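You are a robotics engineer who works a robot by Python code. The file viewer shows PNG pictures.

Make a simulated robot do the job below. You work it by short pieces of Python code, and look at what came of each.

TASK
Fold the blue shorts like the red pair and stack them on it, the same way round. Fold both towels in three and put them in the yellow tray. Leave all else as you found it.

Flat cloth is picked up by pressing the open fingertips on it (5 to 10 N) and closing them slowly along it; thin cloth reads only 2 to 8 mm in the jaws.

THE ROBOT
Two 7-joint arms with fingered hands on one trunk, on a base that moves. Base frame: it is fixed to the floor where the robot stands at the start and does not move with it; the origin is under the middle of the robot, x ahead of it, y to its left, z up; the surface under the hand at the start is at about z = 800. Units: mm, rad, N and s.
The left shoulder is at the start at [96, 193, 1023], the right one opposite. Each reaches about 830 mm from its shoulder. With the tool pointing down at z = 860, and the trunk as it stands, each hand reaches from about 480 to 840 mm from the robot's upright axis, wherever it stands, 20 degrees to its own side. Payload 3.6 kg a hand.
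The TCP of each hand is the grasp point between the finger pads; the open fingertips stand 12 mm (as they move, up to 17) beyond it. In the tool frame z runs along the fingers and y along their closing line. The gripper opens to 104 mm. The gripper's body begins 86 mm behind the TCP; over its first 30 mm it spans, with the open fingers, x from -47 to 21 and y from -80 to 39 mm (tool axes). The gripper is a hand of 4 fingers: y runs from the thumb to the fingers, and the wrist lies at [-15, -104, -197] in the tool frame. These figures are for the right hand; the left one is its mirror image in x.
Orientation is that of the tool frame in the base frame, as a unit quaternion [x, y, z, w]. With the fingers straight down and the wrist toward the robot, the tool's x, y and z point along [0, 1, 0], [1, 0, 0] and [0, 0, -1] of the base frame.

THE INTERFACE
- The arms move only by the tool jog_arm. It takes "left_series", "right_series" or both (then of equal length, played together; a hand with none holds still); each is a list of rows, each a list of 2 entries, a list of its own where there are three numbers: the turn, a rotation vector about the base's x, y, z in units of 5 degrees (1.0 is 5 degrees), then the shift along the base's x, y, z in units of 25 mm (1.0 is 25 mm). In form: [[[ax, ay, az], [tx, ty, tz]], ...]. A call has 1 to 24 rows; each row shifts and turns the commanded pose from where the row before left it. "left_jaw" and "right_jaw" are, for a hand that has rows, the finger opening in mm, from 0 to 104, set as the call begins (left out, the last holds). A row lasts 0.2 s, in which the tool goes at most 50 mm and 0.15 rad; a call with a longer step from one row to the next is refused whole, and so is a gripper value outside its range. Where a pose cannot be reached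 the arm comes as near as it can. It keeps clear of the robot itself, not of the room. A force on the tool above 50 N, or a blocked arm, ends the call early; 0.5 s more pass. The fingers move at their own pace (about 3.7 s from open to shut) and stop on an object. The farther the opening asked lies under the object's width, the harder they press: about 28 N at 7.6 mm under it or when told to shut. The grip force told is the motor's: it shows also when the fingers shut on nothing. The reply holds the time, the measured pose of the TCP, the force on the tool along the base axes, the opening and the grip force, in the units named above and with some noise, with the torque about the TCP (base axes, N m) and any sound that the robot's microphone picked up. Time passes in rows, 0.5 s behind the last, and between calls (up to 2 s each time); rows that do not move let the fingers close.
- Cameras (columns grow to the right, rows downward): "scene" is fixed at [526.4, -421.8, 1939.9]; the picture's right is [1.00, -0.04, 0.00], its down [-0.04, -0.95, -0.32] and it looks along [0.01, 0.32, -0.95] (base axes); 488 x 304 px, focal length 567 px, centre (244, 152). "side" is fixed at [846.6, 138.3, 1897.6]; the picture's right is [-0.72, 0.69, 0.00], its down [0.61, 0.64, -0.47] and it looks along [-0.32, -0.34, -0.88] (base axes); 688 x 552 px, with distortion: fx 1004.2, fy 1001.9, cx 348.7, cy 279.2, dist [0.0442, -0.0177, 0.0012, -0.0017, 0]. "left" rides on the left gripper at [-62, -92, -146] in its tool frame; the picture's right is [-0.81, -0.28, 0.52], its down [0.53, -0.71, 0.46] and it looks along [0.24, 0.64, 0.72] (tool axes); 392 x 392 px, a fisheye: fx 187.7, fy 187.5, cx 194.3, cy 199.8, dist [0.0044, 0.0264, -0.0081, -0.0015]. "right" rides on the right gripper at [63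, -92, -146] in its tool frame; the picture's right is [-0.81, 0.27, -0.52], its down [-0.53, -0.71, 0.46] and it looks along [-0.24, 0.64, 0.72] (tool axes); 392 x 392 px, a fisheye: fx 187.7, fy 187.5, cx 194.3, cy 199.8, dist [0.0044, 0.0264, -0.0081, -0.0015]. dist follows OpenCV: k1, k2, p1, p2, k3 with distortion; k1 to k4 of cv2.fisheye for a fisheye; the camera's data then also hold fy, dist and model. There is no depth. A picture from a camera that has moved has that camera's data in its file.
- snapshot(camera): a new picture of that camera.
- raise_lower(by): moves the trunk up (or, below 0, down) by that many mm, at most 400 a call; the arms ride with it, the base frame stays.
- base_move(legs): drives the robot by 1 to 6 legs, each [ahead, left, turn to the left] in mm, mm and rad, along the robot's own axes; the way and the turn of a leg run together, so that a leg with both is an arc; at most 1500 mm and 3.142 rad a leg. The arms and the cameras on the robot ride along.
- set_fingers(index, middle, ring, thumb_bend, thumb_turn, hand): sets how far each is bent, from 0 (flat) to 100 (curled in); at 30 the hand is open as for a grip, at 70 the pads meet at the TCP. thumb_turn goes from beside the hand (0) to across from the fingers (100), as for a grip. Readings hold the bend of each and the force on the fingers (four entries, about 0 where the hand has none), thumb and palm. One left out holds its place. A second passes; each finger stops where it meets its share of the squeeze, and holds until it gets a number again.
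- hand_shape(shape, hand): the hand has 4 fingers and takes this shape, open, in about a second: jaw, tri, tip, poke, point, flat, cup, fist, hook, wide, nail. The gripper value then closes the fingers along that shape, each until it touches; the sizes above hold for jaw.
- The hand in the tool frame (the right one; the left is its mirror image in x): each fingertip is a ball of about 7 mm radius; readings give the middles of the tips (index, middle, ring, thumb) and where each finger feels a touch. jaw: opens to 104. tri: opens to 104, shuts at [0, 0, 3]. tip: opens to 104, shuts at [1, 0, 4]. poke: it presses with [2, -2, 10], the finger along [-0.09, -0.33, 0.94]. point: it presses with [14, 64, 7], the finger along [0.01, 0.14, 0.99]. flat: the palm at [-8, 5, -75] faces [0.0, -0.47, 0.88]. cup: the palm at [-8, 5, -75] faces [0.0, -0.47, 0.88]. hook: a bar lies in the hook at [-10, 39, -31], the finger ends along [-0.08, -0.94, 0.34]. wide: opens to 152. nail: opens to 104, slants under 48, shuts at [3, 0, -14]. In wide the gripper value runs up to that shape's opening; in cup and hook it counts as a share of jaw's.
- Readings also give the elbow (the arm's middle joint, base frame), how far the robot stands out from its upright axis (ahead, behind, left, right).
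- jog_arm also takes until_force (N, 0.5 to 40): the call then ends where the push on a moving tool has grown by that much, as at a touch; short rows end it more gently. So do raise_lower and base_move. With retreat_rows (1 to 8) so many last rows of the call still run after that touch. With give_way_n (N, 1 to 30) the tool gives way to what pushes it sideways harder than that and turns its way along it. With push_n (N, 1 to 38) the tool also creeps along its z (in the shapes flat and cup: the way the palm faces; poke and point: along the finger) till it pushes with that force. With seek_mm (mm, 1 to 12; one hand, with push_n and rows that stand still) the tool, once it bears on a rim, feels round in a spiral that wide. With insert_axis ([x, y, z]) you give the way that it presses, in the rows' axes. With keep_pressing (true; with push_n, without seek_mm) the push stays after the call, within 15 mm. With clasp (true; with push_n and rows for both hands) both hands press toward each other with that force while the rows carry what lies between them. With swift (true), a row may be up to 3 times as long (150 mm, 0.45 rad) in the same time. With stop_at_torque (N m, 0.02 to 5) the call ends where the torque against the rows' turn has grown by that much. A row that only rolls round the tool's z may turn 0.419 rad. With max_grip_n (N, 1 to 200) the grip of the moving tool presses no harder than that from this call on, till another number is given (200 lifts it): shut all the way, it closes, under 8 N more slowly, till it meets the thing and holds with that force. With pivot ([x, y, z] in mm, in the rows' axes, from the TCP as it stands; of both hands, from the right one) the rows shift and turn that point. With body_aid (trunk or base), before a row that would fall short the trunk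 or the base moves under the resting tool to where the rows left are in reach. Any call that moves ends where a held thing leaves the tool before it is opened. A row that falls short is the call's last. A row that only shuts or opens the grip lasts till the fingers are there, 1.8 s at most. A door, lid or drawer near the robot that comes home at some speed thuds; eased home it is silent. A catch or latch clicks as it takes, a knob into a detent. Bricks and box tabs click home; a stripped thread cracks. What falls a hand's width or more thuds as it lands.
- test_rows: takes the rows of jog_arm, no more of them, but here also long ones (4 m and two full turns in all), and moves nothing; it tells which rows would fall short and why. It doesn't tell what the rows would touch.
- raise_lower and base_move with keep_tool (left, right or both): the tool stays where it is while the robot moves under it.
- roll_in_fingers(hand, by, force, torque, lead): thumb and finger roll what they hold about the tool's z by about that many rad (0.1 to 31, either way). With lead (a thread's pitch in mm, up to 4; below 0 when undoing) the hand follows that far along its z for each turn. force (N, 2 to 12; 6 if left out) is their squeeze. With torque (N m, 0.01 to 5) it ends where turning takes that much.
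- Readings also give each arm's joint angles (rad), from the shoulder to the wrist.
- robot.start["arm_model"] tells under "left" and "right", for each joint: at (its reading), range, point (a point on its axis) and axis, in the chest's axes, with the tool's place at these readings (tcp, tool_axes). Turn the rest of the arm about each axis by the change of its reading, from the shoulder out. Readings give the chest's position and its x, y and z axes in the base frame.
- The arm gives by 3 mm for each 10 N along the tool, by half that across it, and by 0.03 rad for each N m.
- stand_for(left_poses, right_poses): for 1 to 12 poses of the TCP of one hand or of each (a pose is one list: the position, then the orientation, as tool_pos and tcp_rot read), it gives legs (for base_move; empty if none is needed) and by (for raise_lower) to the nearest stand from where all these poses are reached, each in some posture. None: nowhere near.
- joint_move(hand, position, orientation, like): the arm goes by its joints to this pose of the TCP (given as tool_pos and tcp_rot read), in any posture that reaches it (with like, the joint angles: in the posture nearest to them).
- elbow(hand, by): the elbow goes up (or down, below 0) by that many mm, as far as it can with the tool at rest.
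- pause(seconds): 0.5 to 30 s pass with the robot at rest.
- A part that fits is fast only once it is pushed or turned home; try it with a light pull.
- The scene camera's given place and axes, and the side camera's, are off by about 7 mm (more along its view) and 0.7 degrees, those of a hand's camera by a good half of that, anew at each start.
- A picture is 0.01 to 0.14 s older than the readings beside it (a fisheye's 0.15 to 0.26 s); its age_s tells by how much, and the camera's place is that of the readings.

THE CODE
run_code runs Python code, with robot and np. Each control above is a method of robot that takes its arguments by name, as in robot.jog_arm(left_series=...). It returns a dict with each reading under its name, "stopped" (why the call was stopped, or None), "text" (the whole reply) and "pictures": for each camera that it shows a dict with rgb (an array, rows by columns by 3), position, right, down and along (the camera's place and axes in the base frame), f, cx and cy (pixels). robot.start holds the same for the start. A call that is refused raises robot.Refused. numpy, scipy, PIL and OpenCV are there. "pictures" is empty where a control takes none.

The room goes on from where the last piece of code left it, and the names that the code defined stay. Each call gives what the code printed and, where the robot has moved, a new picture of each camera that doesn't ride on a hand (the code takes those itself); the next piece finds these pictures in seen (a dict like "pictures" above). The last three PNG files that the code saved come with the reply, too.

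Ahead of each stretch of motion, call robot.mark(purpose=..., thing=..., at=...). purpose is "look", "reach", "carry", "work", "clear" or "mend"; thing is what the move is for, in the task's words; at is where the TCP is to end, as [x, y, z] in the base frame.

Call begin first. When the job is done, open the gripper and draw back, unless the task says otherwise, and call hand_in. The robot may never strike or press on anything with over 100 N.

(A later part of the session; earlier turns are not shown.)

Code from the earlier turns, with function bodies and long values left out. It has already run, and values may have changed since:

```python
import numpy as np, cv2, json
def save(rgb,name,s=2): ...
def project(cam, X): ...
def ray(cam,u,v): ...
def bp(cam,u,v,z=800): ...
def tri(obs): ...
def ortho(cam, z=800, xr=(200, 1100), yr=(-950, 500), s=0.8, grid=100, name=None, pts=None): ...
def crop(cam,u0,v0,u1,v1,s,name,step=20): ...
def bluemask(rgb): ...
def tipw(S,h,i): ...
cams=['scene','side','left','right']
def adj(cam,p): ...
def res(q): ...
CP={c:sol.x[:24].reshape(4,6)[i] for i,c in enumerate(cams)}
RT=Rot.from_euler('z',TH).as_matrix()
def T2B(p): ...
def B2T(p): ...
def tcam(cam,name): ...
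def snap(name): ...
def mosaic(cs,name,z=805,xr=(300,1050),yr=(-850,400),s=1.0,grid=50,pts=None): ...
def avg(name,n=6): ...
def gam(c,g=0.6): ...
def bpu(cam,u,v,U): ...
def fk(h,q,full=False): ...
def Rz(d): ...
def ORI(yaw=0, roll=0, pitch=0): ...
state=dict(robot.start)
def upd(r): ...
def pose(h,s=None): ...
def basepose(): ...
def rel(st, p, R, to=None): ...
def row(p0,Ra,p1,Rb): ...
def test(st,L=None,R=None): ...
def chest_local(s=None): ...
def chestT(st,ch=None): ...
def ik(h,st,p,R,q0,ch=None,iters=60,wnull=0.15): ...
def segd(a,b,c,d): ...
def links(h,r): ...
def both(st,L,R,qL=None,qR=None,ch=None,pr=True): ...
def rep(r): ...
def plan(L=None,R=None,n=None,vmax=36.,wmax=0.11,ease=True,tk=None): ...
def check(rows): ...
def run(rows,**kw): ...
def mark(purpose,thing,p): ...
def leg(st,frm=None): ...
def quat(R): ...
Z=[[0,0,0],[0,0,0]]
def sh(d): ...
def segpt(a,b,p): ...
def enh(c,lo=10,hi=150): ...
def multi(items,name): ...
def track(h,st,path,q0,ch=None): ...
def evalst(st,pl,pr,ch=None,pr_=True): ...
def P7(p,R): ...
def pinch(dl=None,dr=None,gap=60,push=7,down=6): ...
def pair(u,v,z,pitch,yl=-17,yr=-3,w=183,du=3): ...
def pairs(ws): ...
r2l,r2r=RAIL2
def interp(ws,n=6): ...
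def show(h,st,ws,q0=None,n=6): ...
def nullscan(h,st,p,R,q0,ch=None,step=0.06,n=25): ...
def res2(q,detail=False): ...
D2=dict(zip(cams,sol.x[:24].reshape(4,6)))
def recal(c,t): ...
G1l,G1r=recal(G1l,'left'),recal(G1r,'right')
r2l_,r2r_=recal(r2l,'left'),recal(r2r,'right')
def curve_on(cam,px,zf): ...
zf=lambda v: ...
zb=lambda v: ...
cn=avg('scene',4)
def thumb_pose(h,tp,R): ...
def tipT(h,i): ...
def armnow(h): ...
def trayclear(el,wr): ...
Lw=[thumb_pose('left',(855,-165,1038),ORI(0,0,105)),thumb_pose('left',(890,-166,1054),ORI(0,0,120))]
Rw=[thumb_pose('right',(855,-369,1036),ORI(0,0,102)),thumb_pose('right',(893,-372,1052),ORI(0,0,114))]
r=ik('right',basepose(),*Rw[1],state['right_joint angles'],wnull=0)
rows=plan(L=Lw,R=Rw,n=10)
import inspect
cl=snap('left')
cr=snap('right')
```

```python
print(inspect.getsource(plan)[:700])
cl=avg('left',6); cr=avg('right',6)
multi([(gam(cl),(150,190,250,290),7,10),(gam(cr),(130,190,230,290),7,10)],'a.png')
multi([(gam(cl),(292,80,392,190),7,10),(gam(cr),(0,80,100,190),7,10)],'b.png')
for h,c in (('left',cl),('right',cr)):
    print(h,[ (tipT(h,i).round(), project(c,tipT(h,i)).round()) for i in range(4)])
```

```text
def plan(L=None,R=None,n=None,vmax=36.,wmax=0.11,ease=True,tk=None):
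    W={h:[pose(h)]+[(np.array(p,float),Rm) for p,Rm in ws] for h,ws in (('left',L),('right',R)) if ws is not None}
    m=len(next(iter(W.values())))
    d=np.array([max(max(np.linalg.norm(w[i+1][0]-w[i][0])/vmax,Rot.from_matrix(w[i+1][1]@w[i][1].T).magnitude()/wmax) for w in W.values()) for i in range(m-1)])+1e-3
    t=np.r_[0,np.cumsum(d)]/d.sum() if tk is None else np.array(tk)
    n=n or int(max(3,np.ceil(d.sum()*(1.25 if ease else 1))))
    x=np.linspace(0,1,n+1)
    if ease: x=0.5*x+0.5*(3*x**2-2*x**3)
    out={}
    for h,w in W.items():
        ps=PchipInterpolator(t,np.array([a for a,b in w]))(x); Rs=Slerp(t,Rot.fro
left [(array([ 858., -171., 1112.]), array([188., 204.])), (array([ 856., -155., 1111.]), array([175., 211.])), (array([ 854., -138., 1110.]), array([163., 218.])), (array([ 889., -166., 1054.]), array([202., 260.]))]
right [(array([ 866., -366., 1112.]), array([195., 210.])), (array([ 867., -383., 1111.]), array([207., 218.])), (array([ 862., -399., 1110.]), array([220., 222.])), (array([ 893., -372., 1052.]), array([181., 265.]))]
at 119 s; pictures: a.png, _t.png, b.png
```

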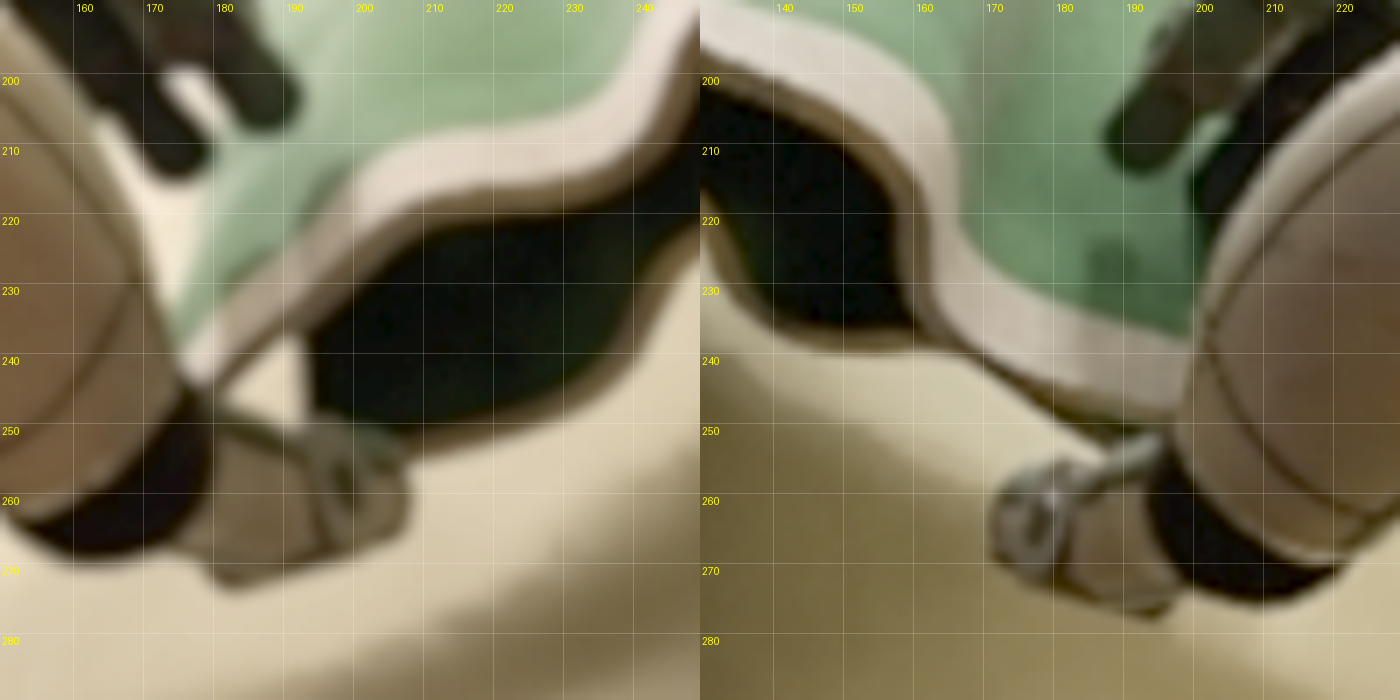

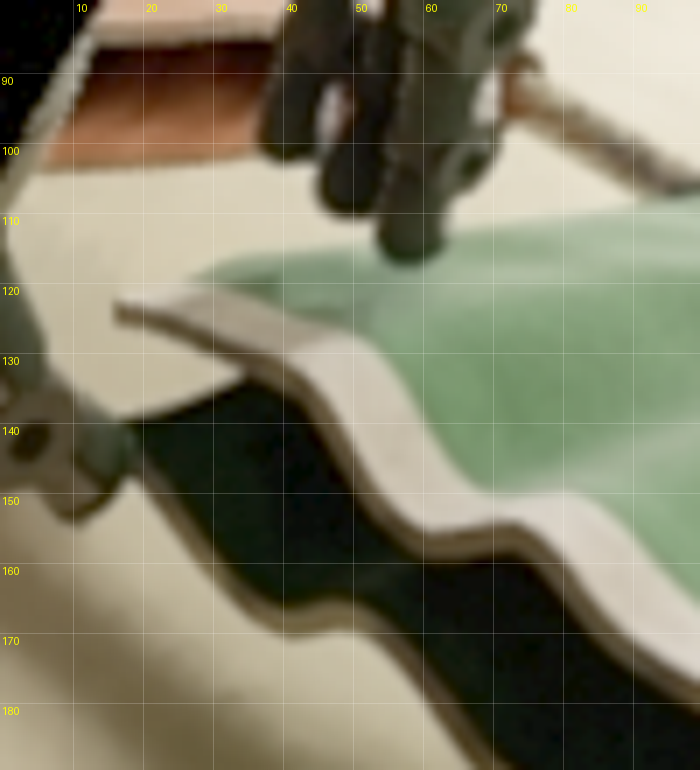

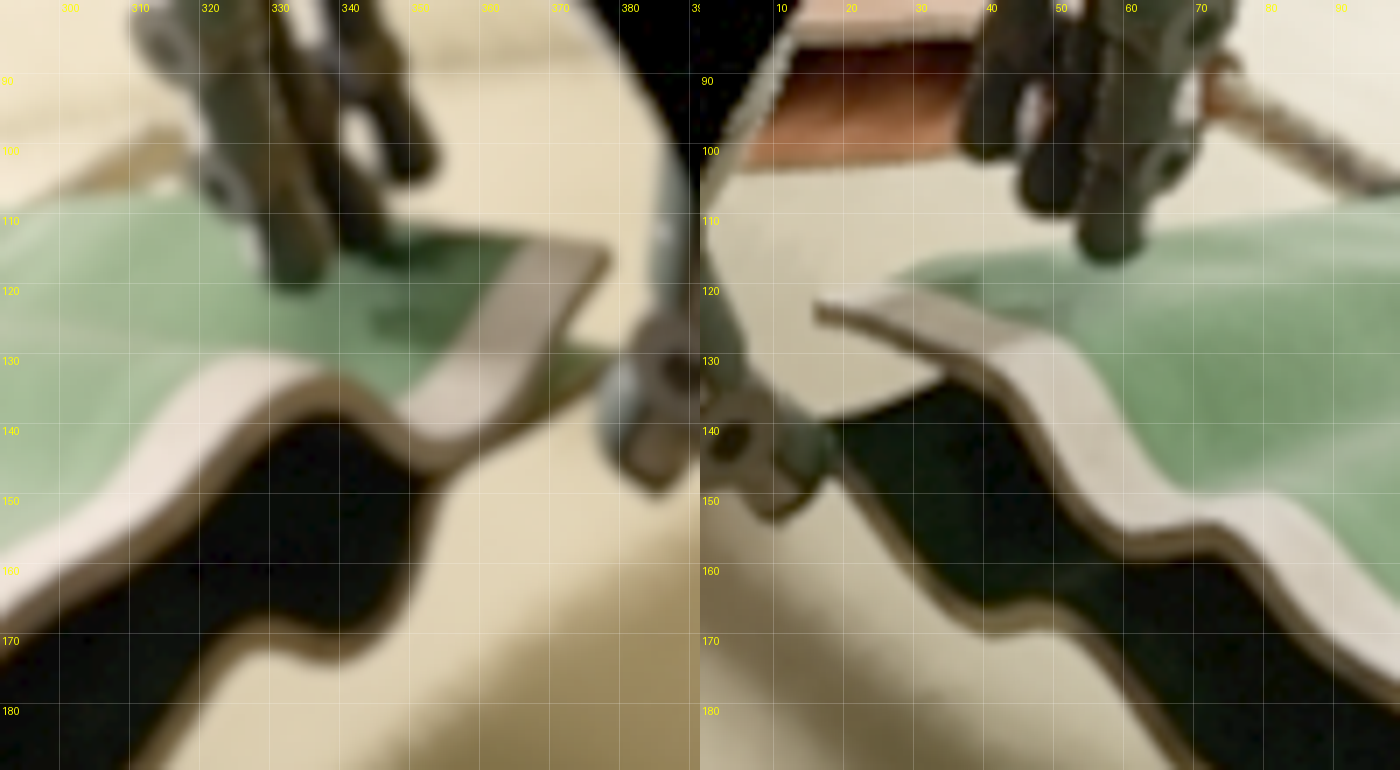

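```python
RL=pose('left')[1]; RR=pose('right')[1]
mark('reach','green towel',(870,-372,1105))
rows=plan(L=[thumb_pose('left',(890,-166,1070),RL),thumb_pose('left',(888,-166,1082),RL)],
          R=[thumb_pose('right',(894,-372,1066),RR),thumb_pose('right',(881,-372,1072),RR)],n=6)
if check(rows): run(rows)
cl=avg('left',4); cr=avg('right',4)
multi([(gam(cl),(140,170,260,290),6,10),(gam(cr),(120,170,240,290),6,10)],'a.png')
multi([(gam(cl),(292,80,392,190),7,10),(gam(cr),(0,80,100,190),7,10)],'b.png')
print(tipT('left',3),tipT('right',3))
```

```text
rows 6 ok
t 120.9 stopped None base [ 165.  -214.7   -0.4]
 l p [ 870.  -165.5 1109.3] ypr(0,0,120) F [-0.7  2.8 -2. ] gap 49.6 grip 0.1 ff [0.0, 0.0, 0.0, 0.0, 0.1, 0.0] el [ 567.   50. 1019.] q [ 2.23  0.32 -1.96  1.27 -1.11 -1.68  2.28]
 r p [ 864.7 -372.5 1101.3] ypr(0,0,114) F [-0.2 -1.6  1.7] gap 48.9 grip 0.0 ff [0.0, 0.0, 0.0, 0.0, 0.1, 0.0] el [ 528. -566. 1035.] q [ 2.3   0.62 -2.03  1.5  -1.09 -1.62  2.39]
[ 888.95488439 -166.12323744 1082.34285326] [ 881.29557436 -372.15413669 1072.25233277]
at 121 s; pictures: scene, side, a.png, _t.png, b.png
```

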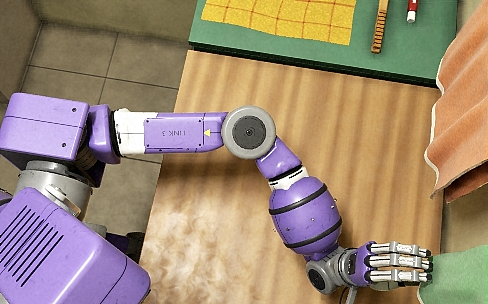

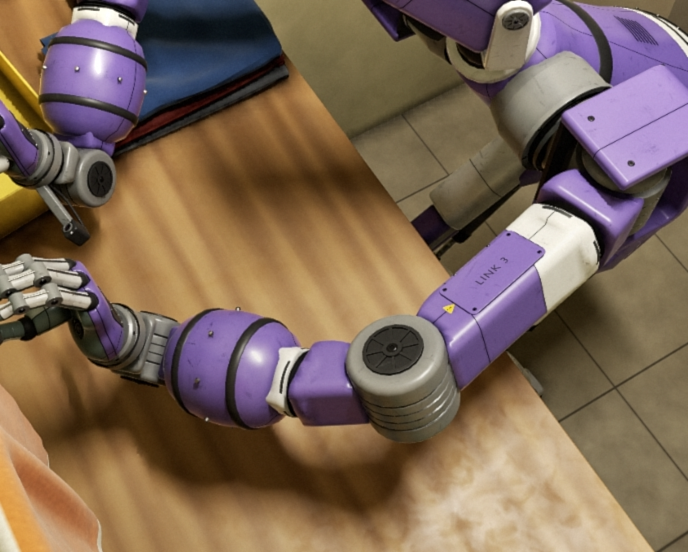

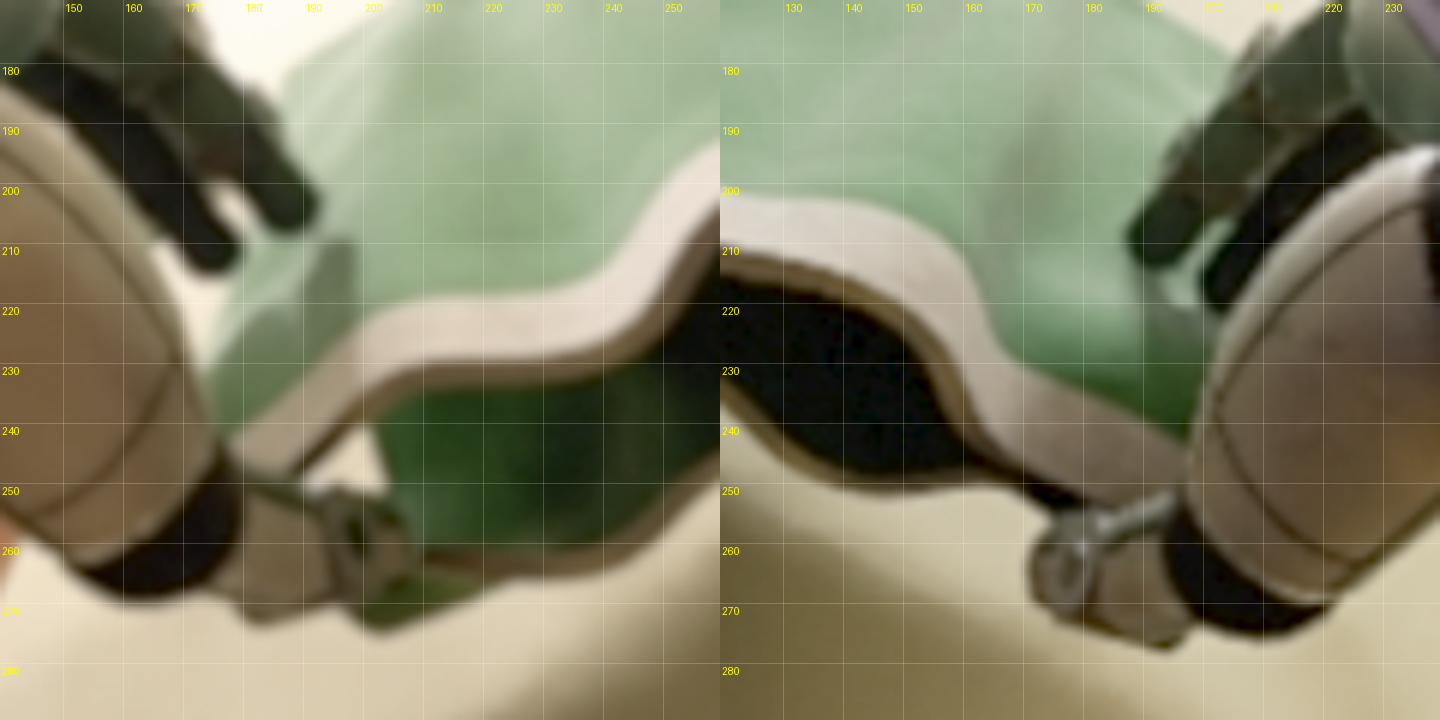

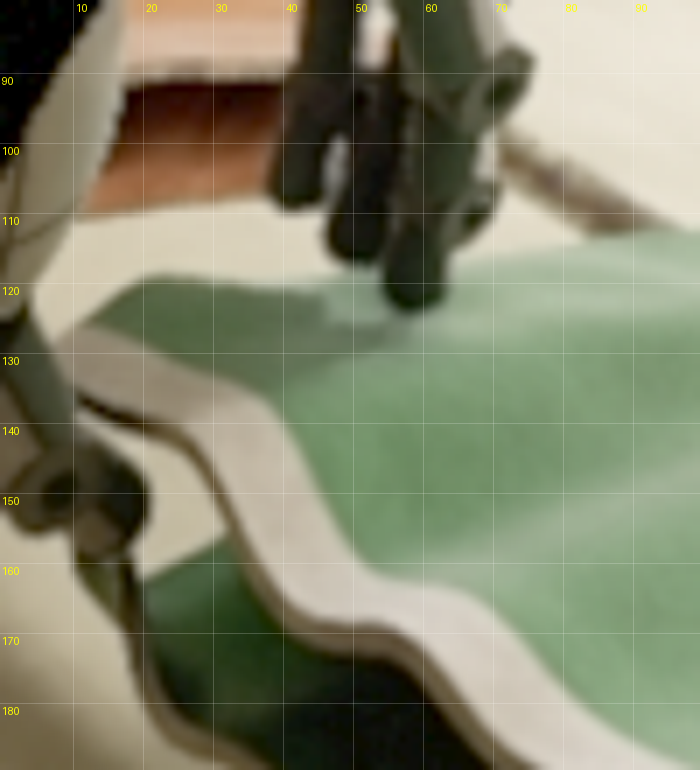

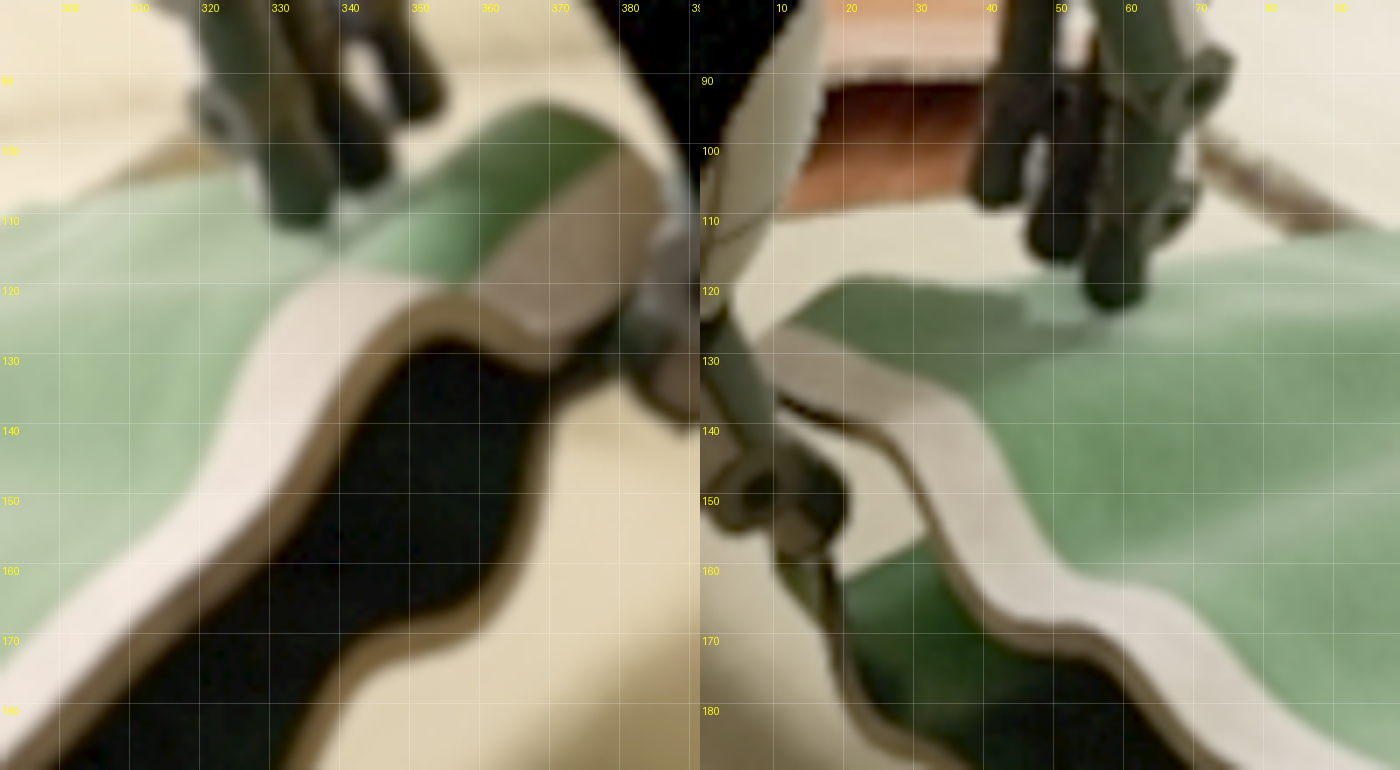

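```python
multi([(enh(cl,0,170),(330,85,392,185),9,10),(enh(cr,0,170),(125,195,215,285),10,10)],'a.png')
for p in [(900,-372,1080),(895,-372,1080),(890,-372,1080),(885,-372,1080),(880,-372,1080),(875,-372,1080),(890,-360,1080),(900,-360,1080),(900,-350,1080),(900,-390,1080)]:
    print(p,project(cl,p).round(1),project(cr,p).round(1))
print(project(cl,tipT('right',3)),project(cr,tipT('right',3)),project(cr,tipT('left',3)))
```

```text
(900, -372, 1080) [384.9 147.7] [171.9 268.6]
(895, -372, 1080) [383.9 143.1] [174.5 266.2]
(890, -372, 1080) [382.9 138.4] [177.1 263.7]
(885, -372, 1080) [381.8 133.6] [179.9 261. ]
(880, -372, 1080) [380.6 128.7] [182.7 258.3]
(875, -372, 1080) [379.3 123.8] [185.6 255.5]
(890, -360, 1080) [376.2 144.3] [166.8 258.3]
(900, -360, 1080) [378.2 153.7] [161.8 263.5]
(900, -350, 1080) [372.3 158.9] [153.1 259. ]
(900, -390, 1080) [393.8 139.3] [186.5 275.7]
[387.29911175 131.07261021] [181.33773926 264.98938166] [ 13.75002166 152.83902235]
at 121 s; pictures: _t.png, a.png
```

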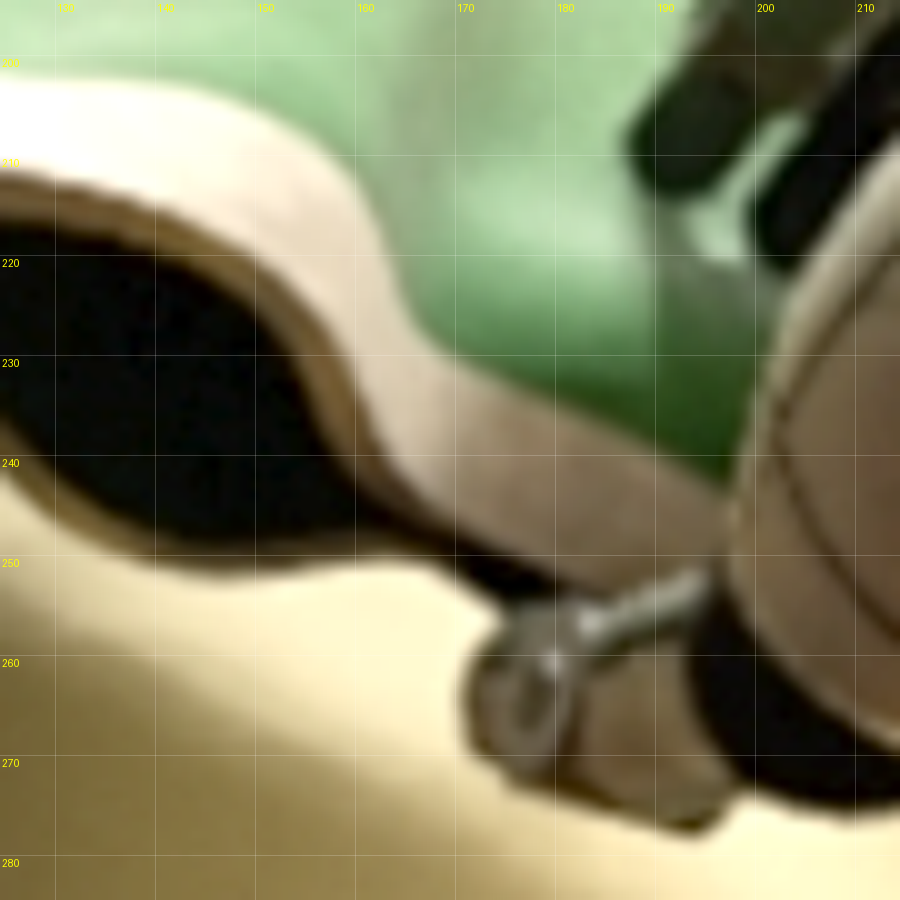

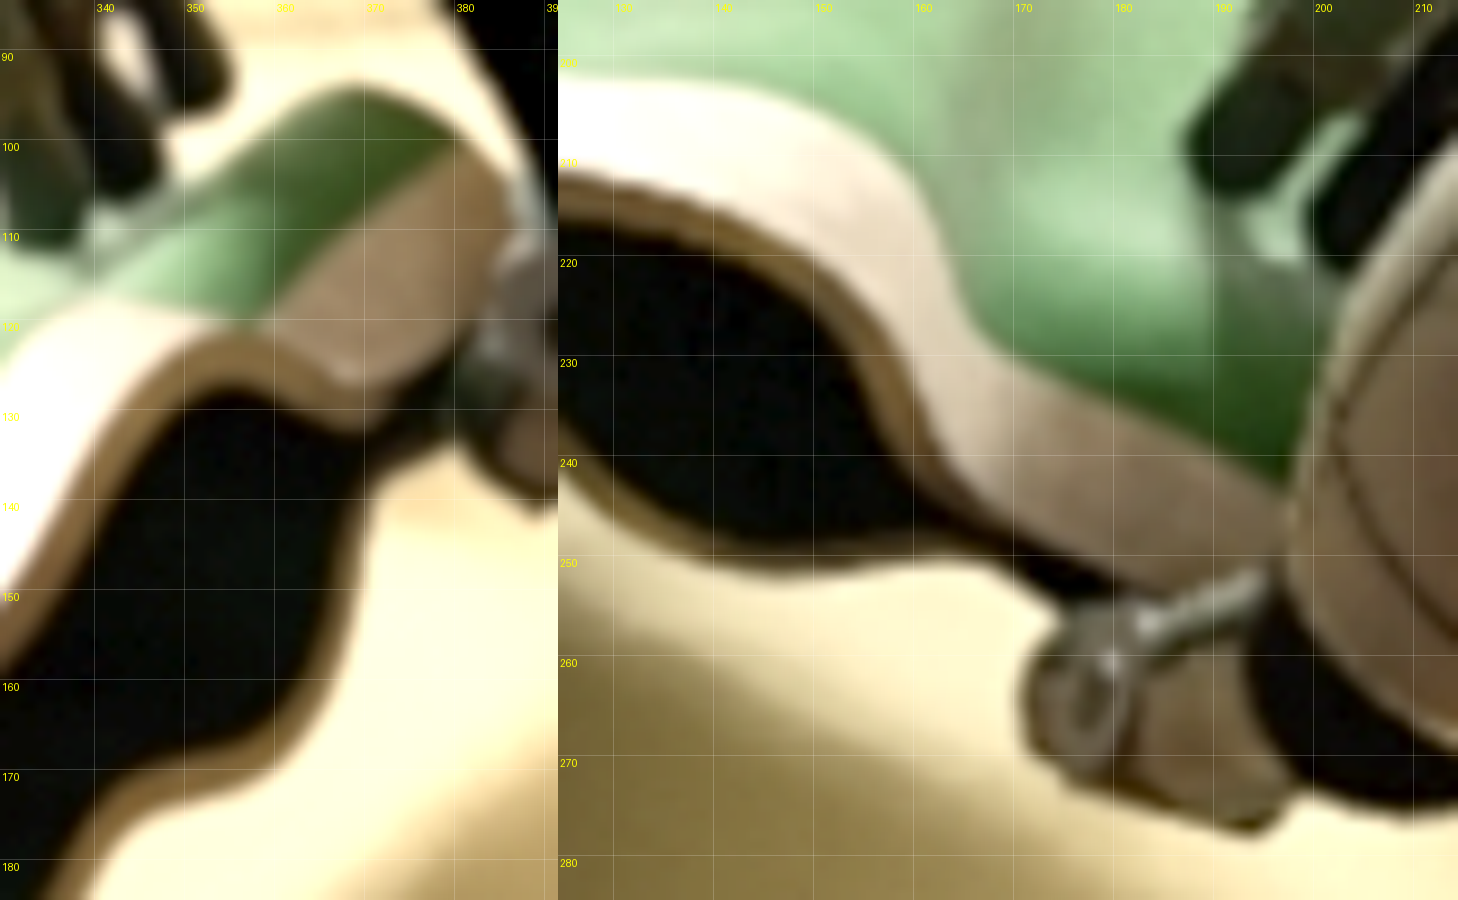

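```python
print('front bulge',tri([(cl,354,126),(cr,148,221)]),'back bulge',tri([(cl,362,168),(cr,138,248)]),'dip',tri([(cl,369,131),(cr,165,246)]))
RL=pose('left')[1]; RR=pose('right')[1]
pl=pose('left')[0]
# left: thumb stays (4 up, 7 toward me) while the fingers come to it
tl=tipT('left',3)+np.array([-7,0,5])
pl_end=tl-RL@np.array([0,-8,3.])
mark('mend','green towel',thumb_pose('right',(888,-345,1088),RR)[0])
rows=plan(R=[thumb_pose('right',(886,-368,1060),RR),thumb_pose('right',(888,-342,1063),RR),thumb_pose('right',(888,-340,1088),RR)],n=9)
rows['left_series']=[sh((pl_end-pl)/9)]*9
print(pl_end)
rows={k:v+[Z]*2 for k,v in rows.items()}
if check(rows): run(rows,left_jaw=0)
cl=avg('left',4); cr=avg('right',4)
multi([(gam(cl),(140,170,260,290),6,10),(gam(cr),(120,170,240,290),6,10)],'a.png')
multi([(gam(cl),(292,80,392,190),7,10),(gam(cr),(0,80,100,190),7,10)],'b.png')
print(tipT('left',3),tipT('right',3))
```

```text
front bulge (array([ 850.9, -322.9, 1063.8]), array([1.5, 1.5])) back bulge (array([ 897.3, -331.6, 1078.7]), array([1.5, 1.5])) dip (array([ 869.8, -347.8, 1072.7]), array([0.4, 0.4]))
[ 875.35683311 -166.15193177 1092.77101095]
rows 11 ok
t 123.6 stopped None base [ 165.  -214.7   -0.4]
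 l p [ 875.6 -165.8 1092.8] ypr(0,0,120) F [-0.9  2.6 -1.5] gap 0.0 grip 27.8 ff [0.0, 0.1, 0.0, 0.1, 0.1, 0.0] el [ 567.   43. 1007.] q [ 2.19  0.3  -1.96  1.21 -1.13 -1.69  2.31]
 r p [ 871.6 -340.9 1116.8] ypr(0,0,114) F [-0.1 -1.4  1.7] gap 48.9 grip 0.1 ff [0.1, 0.1, 0.0, 0.1, 0.1, 0.0] el [ 539. -545. 1040.] q [ 2.31  0.54 -2.    1.47 -1.05 -1.6   2.34]
[ 883.46016606 -166.20250081 1085.65224132] [ 888.26509873 -340.51957125 1087.75233277]
at 124 s; pictures: scene, side, a.png, _t.png, b.png
```

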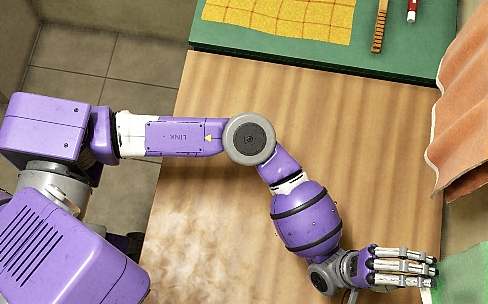

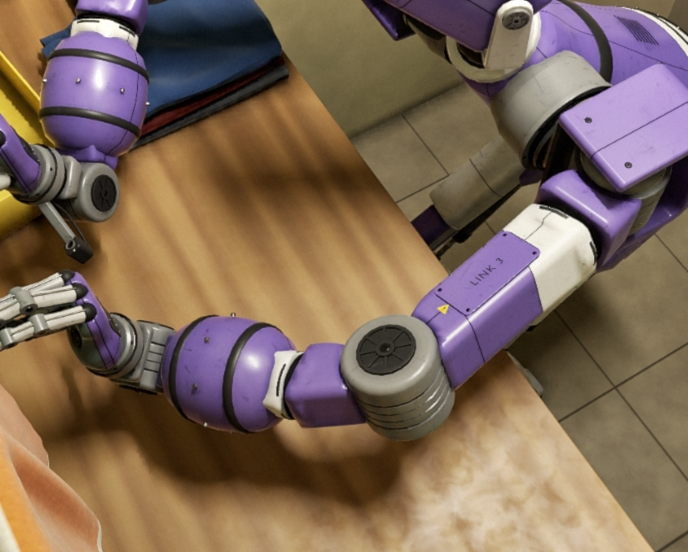

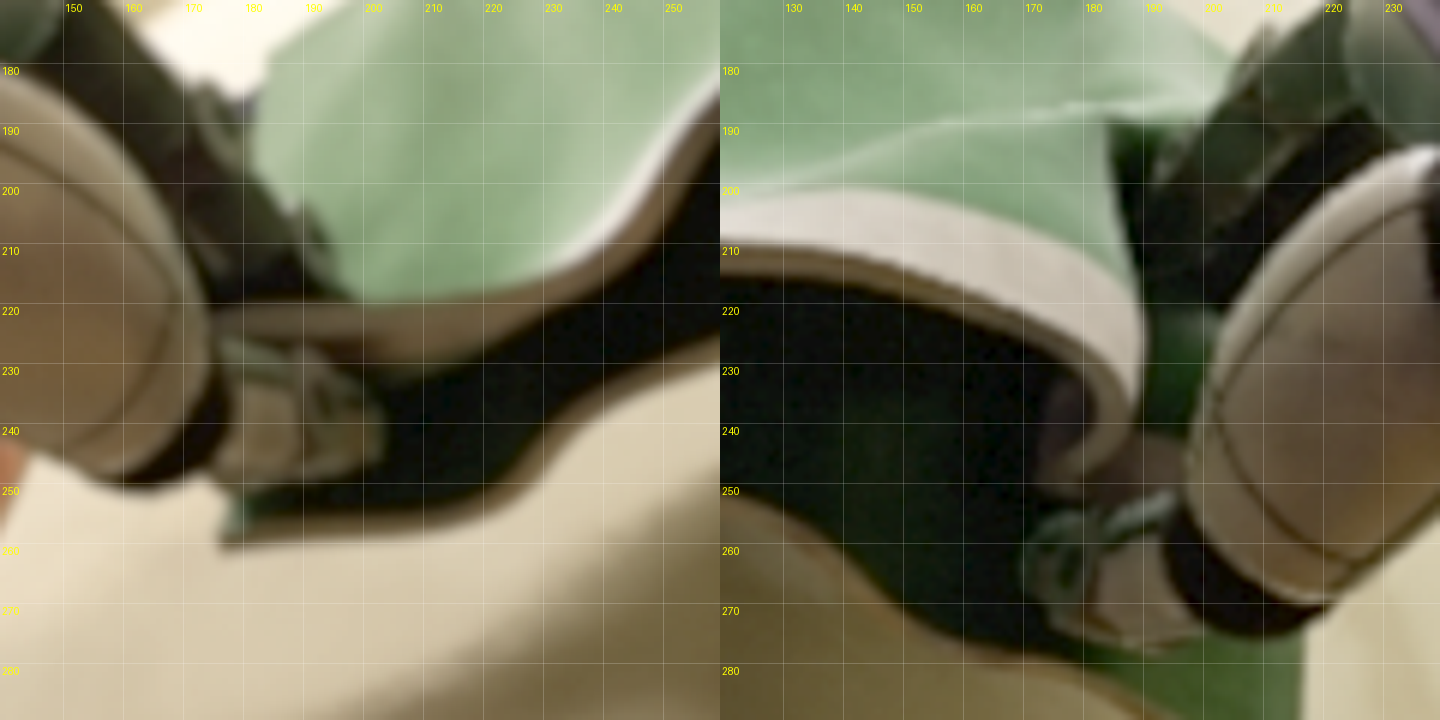

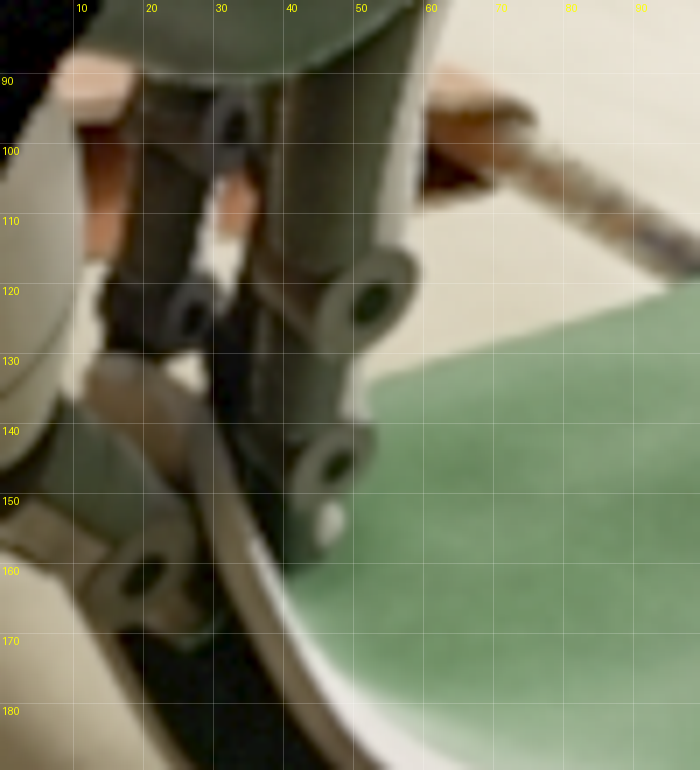

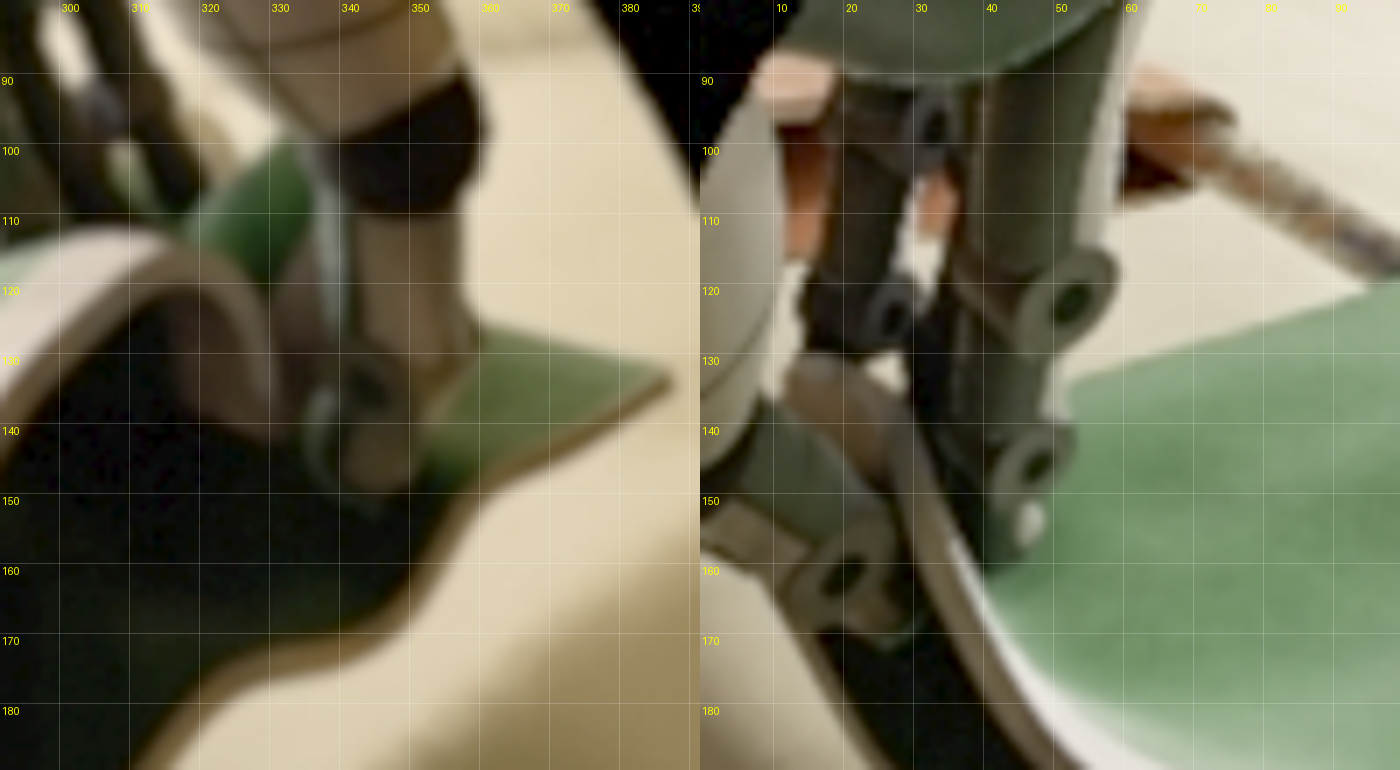

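```python
RR=pose('right')[1]
mark('reach','green towel',thumb_pose('right',(897,-370,1085),RR)[0])
rows=plan(R=[thumb_pose('right',(897,-370,1085),RR)],n=5)
if check(rows): run(rows)
cl=avg('left',4); cr=avg('right',4)
multi([(enh(cl,0,170),(302,80,392,180),8,10),(enh(cr,0,170),(135,185,235,285),8,10)],'a.png')
print(tipT('left',3),tipT('right',3))
```

```text
rows 5 ok
t 125.0 stopped None base [ 165.  -214.7   -0.4]
 l p [ 875.6 -165.5 1092.9] ypr(0,0,120) F [-0.8  2.3 -1.8] gap 0.0 grip 27.8 ff [0.0, 0.1, 0.0, 0.0, 0.0, 0.1] el [ 567.   43. 1007.] q [ 2.19  0.3  -1.96  1.21 -1.13 -1.69  2.31]
 r p [ 880.2 -370.4 1114.1] ypr(0,0,114) F [-0.2 -1.4  2.1] gap 48.9 grip 0.1 ff [0.1, 0.0, 0.0, 0.0, 0.0, 0.0] el [ 533. -557. 1040.] q [ 2.31  0.58 -2.02  1.43 -1.07 -1.57  2.42]
[ 883.19001709 -165.01274937 1086.90702083] [ 896.83016115 -370.02758343 1085.06403235]
at 125 s; pictures: scene, side, _t.png, a.png
```

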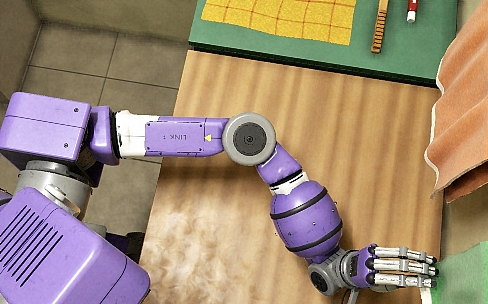

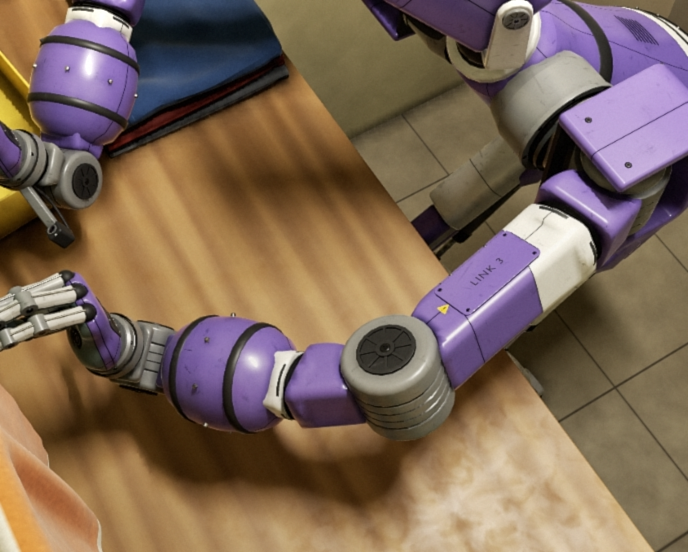

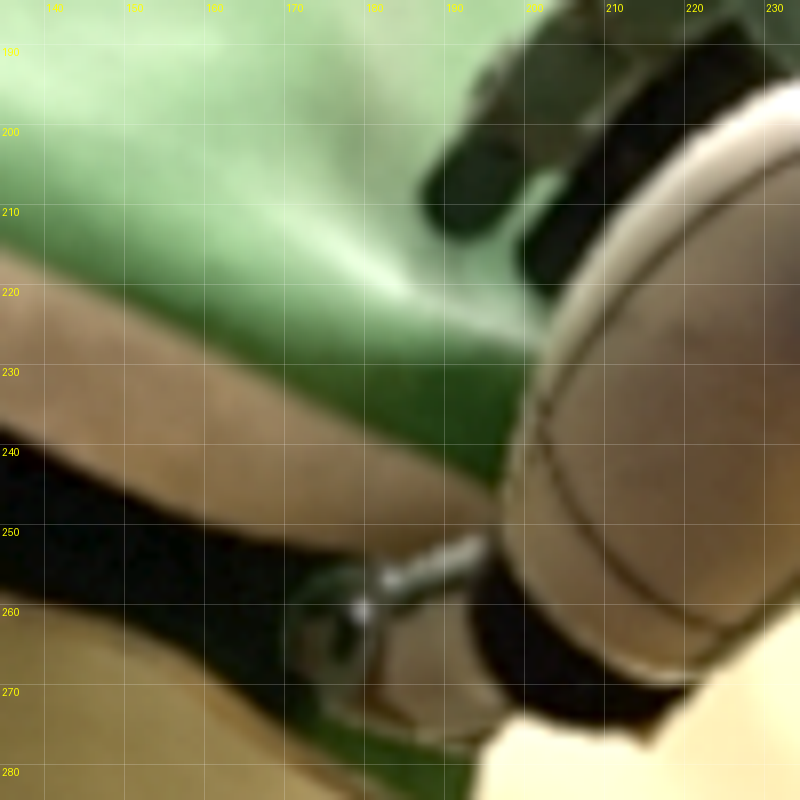

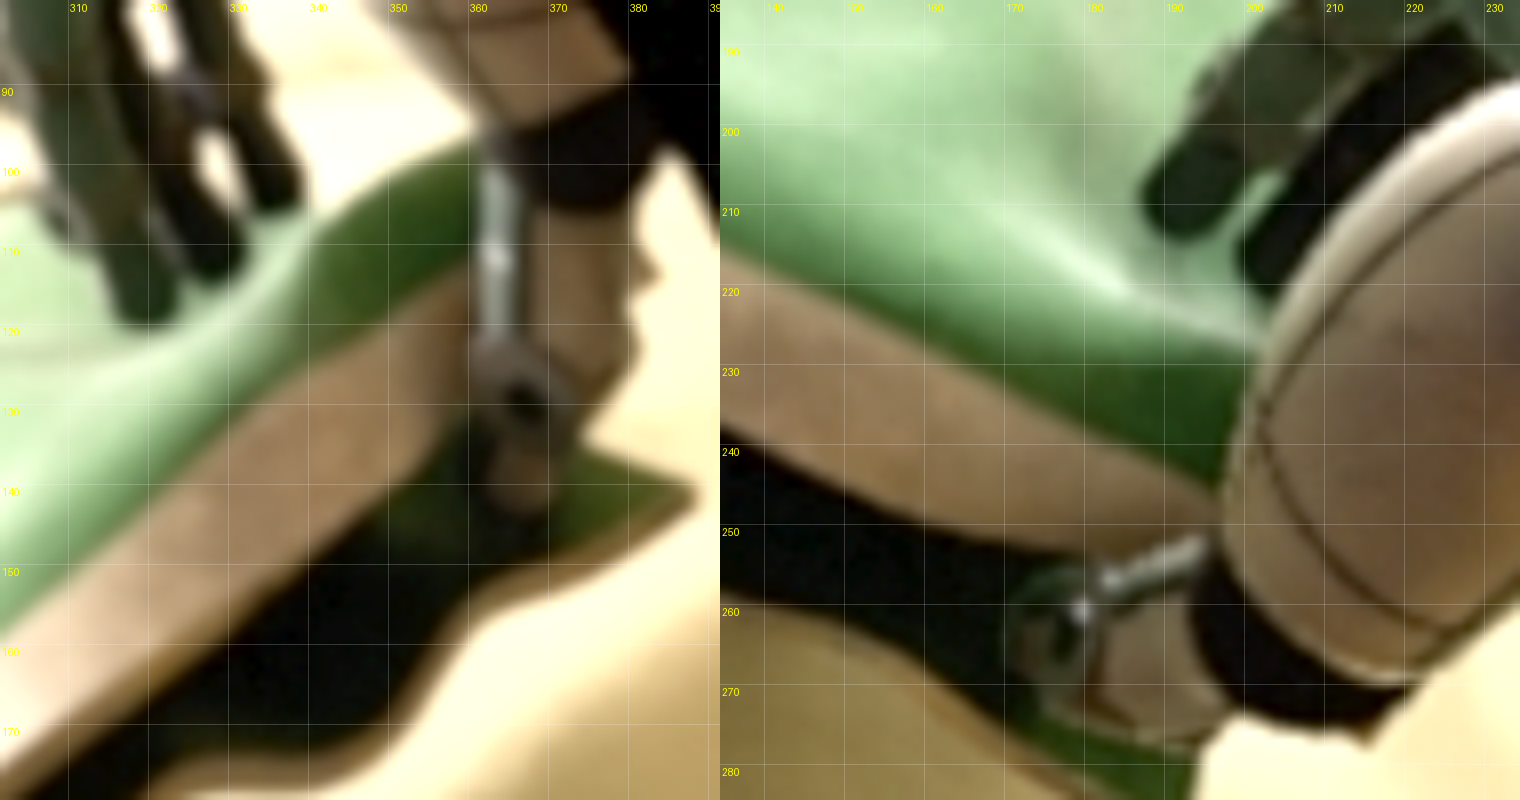

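```python
RR=pose('right')[1]
rows=plan(R=[thumb_pose('right',(874,-371,1079),RR)],n=4)
if check(rows): run(rows)
cl=avg('left',4); cr=avg('right',4)
multi([(enh(cl,0,170),(302,70,392,170),8,10),(enh(cr,0,170),(135,185,235,285),8,10)],'a.png')
print(tipT('left',3),tipT('right',3),project(cl,tipT('right',3)),project(cr,tipT('right',3)))
```

```text
rows 4 ok
t 126.7 stopped None base [ 165.  -214.7   -0.4]
 l p [ 875.6 -165.7 1092.9] ypr(0,0,120) F [-0.8  2.5 -1.5] gap 0.0 grip 28.1 ff [0.0, 0.0, 0.1, 0.0, 0.1, 0.1] el [ 567.   43. 1007.] q [ 2.19  0.3  -1.96  1.21 -1.13 -1.69  2.31]
 r p [ 857.2 -371.4 1108.2] ypr(0,0,114) F [-0.3 -1.5  1.9] gap 48.9 grip 0.2 ff [0.0, 0.1, 0.0, 0.1, 0.0, 0.0] el [ 524. -572. 1039.] q [ 2.31  0.64 -2.02  1.55 -1.09 -1.61  2.36]
[ 883.23296415 -165.20808383 1086.90702083] [ 873.87908303 -371.02026883 1079.15233277] [364.74833701 116.63835025] [181.21793429 265.04703618]
at 127 s; pictures: scene, side, _t.png, a.png
```

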